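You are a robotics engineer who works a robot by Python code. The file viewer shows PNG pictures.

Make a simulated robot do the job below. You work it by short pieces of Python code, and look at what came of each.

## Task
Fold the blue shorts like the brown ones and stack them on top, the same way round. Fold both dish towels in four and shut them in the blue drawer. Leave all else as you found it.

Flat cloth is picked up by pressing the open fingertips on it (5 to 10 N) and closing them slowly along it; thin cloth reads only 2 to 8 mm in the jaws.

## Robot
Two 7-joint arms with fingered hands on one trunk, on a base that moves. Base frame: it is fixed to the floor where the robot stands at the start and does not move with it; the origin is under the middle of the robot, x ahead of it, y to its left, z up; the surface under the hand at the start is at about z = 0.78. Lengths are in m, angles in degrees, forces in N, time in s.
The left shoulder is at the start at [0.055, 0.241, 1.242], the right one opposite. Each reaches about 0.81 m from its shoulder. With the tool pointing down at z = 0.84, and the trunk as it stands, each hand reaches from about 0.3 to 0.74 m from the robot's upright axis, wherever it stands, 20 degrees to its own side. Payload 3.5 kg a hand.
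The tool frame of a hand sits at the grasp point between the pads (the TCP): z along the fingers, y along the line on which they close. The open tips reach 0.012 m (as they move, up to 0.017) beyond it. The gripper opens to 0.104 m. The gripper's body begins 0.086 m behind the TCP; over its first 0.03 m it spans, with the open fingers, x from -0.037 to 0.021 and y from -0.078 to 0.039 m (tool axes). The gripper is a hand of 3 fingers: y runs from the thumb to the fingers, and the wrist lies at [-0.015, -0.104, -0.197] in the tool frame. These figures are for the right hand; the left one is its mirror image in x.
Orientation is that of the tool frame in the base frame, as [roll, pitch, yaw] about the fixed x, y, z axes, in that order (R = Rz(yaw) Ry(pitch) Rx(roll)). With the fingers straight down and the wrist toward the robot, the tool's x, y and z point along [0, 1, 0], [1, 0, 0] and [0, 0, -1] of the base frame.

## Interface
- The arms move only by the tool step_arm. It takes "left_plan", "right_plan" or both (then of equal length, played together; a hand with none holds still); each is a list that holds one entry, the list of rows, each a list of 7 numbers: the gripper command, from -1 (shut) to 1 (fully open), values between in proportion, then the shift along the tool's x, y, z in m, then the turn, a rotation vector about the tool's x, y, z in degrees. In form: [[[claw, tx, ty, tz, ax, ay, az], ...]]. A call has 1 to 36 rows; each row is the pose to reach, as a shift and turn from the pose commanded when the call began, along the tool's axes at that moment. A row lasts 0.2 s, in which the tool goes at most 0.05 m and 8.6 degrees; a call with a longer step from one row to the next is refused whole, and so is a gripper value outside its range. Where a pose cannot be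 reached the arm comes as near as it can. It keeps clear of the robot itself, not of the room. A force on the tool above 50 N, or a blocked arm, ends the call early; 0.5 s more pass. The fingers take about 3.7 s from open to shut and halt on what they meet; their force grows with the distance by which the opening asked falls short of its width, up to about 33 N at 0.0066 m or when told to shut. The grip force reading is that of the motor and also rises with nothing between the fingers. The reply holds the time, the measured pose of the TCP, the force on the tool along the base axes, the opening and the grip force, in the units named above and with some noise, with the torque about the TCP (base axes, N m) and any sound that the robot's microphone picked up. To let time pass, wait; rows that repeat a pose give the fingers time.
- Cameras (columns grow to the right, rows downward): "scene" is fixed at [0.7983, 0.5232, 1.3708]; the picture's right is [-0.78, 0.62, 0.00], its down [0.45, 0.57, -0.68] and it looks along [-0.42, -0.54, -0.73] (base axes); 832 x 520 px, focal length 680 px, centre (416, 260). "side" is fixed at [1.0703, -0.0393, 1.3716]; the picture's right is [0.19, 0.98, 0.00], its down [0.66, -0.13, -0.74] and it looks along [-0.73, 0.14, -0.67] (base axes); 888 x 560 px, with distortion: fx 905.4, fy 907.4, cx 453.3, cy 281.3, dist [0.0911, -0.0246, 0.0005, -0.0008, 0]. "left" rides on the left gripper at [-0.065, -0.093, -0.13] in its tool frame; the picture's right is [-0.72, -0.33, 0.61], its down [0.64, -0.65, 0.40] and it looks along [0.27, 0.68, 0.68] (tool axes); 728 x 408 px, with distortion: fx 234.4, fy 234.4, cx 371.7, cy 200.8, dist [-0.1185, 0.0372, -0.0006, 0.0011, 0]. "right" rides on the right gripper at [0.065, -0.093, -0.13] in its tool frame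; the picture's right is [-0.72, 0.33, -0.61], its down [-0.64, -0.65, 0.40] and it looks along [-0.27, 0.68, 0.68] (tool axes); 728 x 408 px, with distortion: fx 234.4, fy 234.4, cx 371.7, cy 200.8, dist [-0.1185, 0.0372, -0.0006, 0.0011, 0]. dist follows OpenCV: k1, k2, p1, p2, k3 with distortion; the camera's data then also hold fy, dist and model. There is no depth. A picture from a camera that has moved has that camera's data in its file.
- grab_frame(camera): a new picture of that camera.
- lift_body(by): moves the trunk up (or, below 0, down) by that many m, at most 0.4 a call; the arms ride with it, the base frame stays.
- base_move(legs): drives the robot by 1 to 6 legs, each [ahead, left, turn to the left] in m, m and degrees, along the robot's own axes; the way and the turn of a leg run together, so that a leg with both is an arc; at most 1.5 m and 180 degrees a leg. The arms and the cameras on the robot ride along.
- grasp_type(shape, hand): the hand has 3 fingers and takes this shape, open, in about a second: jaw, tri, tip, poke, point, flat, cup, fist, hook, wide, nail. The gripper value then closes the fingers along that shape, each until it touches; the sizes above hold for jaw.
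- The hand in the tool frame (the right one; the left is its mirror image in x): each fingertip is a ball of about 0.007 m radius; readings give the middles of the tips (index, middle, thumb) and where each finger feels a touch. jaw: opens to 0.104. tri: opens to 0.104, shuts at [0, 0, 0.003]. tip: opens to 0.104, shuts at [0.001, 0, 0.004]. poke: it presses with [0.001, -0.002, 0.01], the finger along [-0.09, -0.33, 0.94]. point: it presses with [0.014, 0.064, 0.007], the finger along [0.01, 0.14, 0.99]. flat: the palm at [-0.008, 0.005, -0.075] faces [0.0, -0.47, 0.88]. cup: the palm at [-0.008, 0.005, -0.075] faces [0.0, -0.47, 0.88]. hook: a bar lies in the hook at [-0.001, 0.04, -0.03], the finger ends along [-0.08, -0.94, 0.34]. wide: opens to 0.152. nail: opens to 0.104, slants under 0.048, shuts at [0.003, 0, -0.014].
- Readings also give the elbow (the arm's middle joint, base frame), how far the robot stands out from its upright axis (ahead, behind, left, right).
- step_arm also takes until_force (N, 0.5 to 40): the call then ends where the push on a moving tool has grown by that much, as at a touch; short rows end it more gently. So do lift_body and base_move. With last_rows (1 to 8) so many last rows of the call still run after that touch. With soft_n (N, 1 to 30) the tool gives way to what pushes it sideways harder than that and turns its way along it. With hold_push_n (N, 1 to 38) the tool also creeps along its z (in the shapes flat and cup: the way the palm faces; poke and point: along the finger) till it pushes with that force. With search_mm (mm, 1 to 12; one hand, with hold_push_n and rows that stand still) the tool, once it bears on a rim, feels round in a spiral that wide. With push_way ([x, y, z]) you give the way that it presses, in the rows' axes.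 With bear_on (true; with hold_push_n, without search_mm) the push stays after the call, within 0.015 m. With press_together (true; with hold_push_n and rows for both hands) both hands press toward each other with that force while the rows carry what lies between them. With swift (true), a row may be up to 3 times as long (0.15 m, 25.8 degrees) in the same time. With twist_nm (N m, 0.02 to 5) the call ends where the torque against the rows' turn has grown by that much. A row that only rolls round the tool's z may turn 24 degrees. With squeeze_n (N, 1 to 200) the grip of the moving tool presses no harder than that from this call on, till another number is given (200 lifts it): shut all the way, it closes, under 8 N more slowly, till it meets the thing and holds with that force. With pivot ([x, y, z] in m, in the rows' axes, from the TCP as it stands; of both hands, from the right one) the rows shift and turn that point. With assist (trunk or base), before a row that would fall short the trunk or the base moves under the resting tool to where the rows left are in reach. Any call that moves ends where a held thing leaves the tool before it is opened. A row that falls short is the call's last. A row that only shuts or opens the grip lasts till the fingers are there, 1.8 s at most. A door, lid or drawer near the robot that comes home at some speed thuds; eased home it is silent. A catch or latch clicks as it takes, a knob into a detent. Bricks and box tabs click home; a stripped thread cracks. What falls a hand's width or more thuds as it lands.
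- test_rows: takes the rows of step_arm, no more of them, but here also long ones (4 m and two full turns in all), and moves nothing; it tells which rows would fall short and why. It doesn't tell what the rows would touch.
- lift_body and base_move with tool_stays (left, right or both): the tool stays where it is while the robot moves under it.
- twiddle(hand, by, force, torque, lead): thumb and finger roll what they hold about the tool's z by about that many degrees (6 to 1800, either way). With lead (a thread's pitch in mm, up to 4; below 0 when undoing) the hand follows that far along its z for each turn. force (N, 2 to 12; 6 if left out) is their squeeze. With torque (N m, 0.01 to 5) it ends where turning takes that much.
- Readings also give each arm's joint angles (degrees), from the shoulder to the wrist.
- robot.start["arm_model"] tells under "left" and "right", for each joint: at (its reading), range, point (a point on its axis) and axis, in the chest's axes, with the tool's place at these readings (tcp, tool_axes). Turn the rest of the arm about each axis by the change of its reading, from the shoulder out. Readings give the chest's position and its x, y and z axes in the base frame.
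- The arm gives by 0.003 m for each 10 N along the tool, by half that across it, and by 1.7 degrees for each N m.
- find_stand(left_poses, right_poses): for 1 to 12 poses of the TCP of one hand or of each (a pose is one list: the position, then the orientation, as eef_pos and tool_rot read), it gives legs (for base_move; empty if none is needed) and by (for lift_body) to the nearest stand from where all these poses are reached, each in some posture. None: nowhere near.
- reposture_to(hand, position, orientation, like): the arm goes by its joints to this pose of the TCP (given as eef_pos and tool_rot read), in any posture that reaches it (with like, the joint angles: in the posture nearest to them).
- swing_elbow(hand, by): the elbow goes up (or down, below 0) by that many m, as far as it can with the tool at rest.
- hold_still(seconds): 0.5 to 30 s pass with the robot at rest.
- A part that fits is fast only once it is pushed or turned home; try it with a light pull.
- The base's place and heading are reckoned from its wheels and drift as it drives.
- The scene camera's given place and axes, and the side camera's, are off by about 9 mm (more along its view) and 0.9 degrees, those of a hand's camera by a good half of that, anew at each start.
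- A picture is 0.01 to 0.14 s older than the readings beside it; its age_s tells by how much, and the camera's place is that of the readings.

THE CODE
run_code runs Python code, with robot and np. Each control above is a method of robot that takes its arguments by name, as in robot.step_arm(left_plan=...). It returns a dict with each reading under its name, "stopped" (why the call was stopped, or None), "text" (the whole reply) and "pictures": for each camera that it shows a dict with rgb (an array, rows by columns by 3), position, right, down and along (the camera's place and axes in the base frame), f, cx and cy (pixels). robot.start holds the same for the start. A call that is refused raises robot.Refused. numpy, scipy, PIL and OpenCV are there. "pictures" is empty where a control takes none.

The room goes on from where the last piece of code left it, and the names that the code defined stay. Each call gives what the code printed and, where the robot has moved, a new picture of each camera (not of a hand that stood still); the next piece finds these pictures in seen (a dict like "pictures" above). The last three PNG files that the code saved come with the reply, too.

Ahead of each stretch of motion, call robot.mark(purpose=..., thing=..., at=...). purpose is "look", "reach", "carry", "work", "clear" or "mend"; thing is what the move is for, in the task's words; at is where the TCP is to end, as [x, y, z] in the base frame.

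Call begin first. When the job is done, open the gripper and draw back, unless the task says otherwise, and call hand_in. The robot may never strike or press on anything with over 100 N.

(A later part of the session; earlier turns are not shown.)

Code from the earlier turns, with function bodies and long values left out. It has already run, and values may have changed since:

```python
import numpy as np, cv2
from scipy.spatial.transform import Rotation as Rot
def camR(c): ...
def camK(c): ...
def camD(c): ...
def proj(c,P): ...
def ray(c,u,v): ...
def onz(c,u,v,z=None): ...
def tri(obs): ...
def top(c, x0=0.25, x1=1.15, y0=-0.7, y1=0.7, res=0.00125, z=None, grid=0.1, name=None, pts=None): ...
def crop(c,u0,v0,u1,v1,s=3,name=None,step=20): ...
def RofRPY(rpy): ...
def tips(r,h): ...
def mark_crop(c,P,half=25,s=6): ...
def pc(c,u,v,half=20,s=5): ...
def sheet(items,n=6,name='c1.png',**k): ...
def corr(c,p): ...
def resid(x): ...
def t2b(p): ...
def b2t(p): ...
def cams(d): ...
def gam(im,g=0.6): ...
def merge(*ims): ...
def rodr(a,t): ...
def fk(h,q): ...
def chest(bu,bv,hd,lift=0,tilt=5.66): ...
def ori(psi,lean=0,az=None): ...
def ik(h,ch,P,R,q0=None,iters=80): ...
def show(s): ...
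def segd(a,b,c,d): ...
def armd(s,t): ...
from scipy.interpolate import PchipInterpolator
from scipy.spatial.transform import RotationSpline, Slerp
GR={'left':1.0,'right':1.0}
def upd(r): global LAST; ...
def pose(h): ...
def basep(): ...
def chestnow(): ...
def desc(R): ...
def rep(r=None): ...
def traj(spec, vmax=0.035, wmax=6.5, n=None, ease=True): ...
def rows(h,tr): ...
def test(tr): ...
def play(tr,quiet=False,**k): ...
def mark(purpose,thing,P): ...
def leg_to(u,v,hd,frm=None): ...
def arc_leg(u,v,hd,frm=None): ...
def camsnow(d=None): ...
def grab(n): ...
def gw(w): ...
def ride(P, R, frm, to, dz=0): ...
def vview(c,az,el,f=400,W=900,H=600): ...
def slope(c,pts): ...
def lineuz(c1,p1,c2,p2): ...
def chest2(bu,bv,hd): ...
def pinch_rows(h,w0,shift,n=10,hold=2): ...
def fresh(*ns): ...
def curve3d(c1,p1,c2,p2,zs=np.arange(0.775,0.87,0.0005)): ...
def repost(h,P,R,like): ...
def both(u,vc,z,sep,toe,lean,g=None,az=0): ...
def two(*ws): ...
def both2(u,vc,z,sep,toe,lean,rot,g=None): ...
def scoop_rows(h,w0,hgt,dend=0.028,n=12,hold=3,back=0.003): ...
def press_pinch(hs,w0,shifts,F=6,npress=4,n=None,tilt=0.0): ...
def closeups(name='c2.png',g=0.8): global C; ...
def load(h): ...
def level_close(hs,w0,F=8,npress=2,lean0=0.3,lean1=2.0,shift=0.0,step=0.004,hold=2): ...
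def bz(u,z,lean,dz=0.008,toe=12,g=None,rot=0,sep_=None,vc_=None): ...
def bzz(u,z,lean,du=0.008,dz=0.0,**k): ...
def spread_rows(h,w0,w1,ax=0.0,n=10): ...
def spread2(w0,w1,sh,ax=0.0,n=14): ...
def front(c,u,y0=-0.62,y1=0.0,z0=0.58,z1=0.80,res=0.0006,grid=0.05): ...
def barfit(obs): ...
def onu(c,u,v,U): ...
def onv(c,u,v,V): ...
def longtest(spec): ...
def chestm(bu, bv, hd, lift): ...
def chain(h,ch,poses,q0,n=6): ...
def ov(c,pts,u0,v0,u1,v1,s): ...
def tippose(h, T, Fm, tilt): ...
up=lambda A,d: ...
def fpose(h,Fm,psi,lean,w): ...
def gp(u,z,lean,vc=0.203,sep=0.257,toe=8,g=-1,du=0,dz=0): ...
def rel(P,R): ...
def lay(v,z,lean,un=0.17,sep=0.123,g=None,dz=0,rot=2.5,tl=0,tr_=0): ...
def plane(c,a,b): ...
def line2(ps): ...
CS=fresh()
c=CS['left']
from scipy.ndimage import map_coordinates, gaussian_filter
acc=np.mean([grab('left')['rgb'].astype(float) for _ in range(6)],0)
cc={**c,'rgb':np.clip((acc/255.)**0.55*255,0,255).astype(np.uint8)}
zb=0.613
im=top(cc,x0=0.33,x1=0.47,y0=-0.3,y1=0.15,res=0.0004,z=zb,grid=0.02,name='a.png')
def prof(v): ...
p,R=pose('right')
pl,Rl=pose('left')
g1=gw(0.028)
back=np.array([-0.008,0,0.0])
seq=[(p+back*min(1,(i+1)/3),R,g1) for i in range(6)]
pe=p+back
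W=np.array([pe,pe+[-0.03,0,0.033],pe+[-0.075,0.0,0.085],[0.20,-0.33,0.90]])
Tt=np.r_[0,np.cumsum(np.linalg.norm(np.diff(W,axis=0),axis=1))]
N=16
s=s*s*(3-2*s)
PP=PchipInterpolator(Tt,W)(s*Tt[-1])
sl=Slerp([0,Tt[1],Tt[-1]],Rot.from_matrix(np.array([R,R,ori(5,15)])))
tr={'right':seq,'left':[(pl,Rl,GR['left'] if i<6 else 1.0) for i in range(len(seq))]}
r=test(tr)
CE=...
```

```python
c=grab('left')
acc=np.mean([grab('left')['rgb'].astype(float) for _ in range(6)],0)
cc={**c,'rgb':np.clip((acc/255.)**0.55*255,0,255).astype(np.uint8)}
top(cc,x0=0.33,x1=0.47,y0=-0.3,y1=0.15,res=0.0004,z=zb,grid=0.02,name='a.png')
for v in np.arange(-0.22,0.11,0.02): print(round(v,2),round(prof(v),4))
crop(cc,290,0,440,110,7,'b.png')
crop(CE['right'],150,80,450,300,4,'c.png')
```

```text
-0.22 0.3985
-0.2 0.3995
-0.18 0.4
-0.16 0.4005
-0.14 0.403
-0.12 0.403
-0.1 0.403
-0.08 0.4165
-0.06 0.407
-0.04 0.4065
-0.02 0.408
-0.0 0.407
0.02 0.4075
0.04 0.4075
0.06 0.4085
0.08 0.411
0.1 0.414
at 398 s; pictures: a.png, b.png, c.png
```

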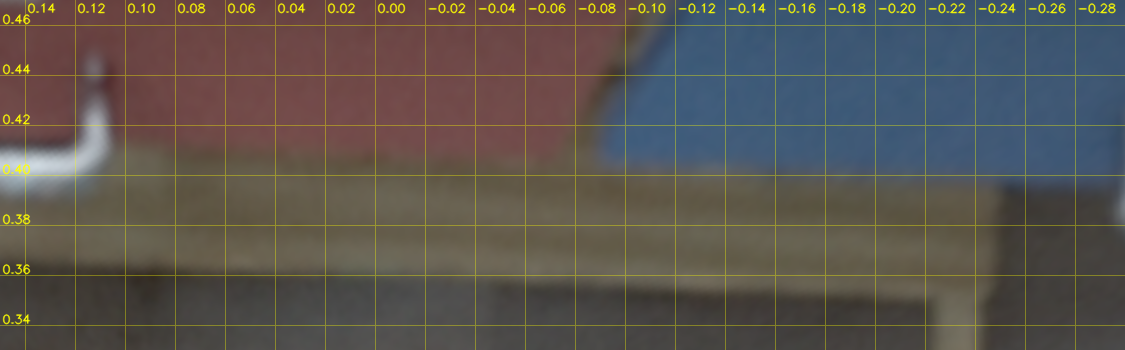

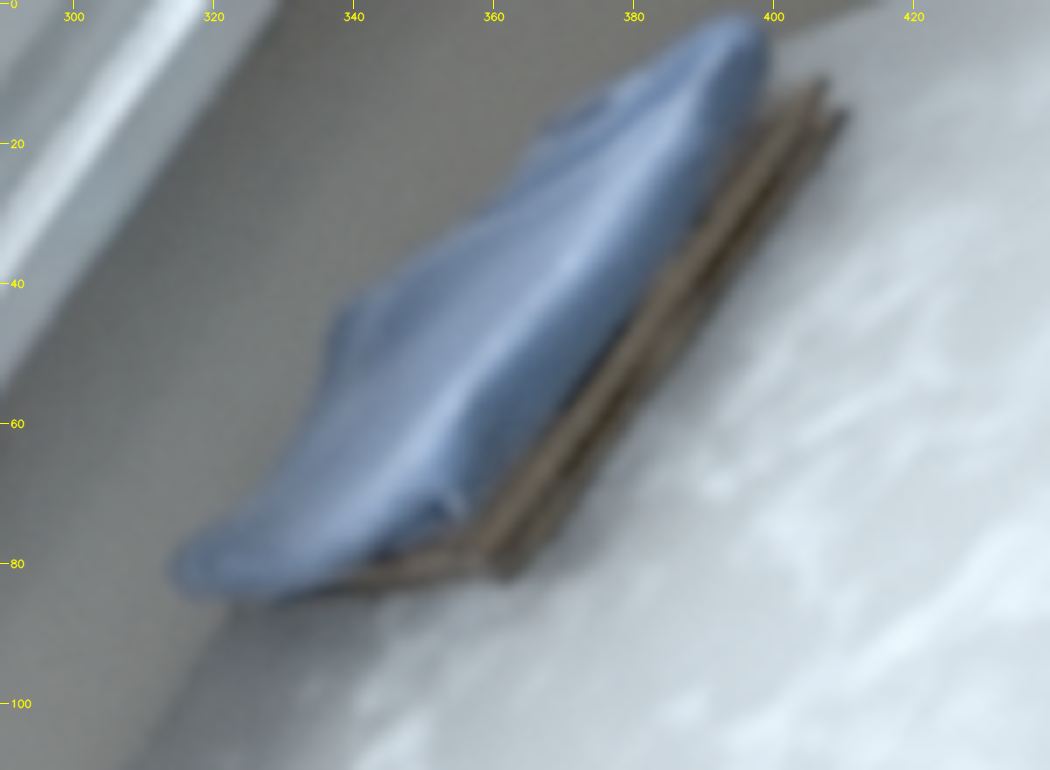

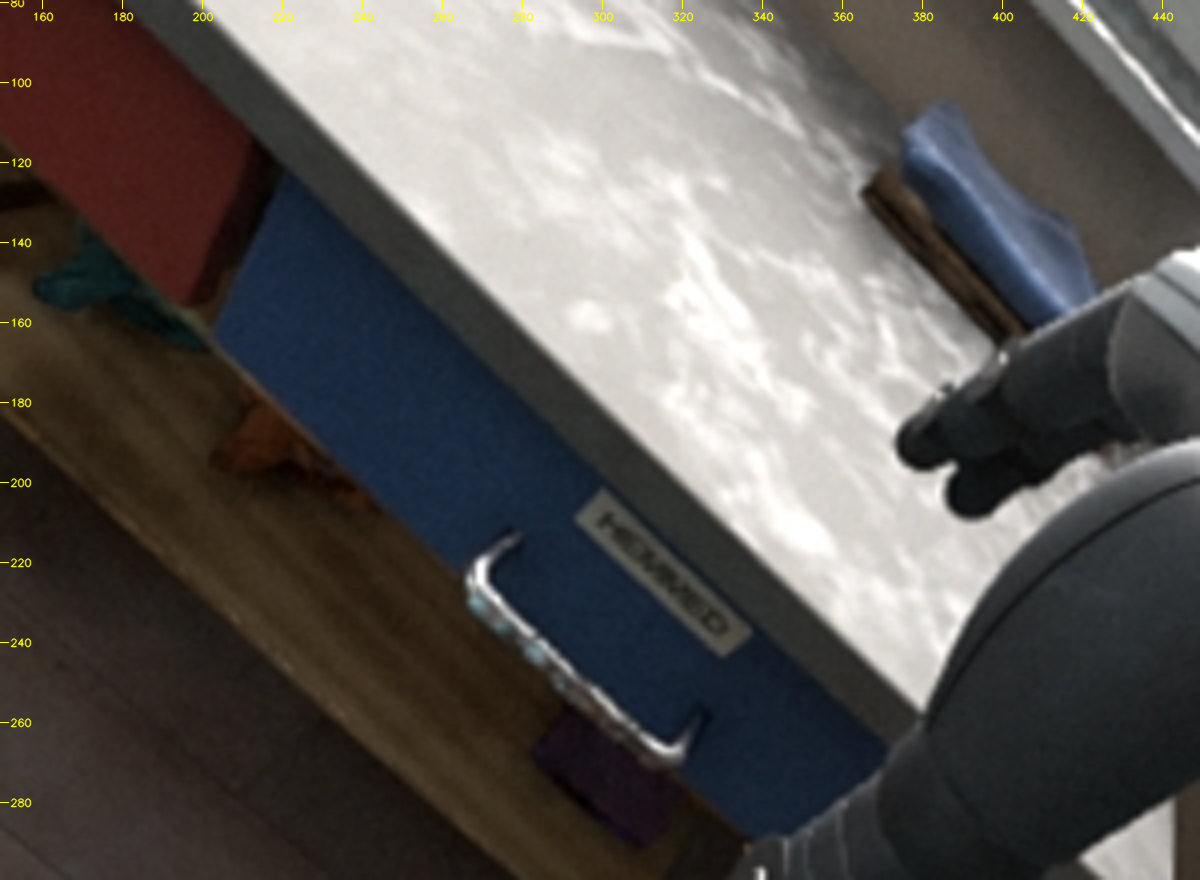

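Request:
hand_in()

```text
Handed in.
```

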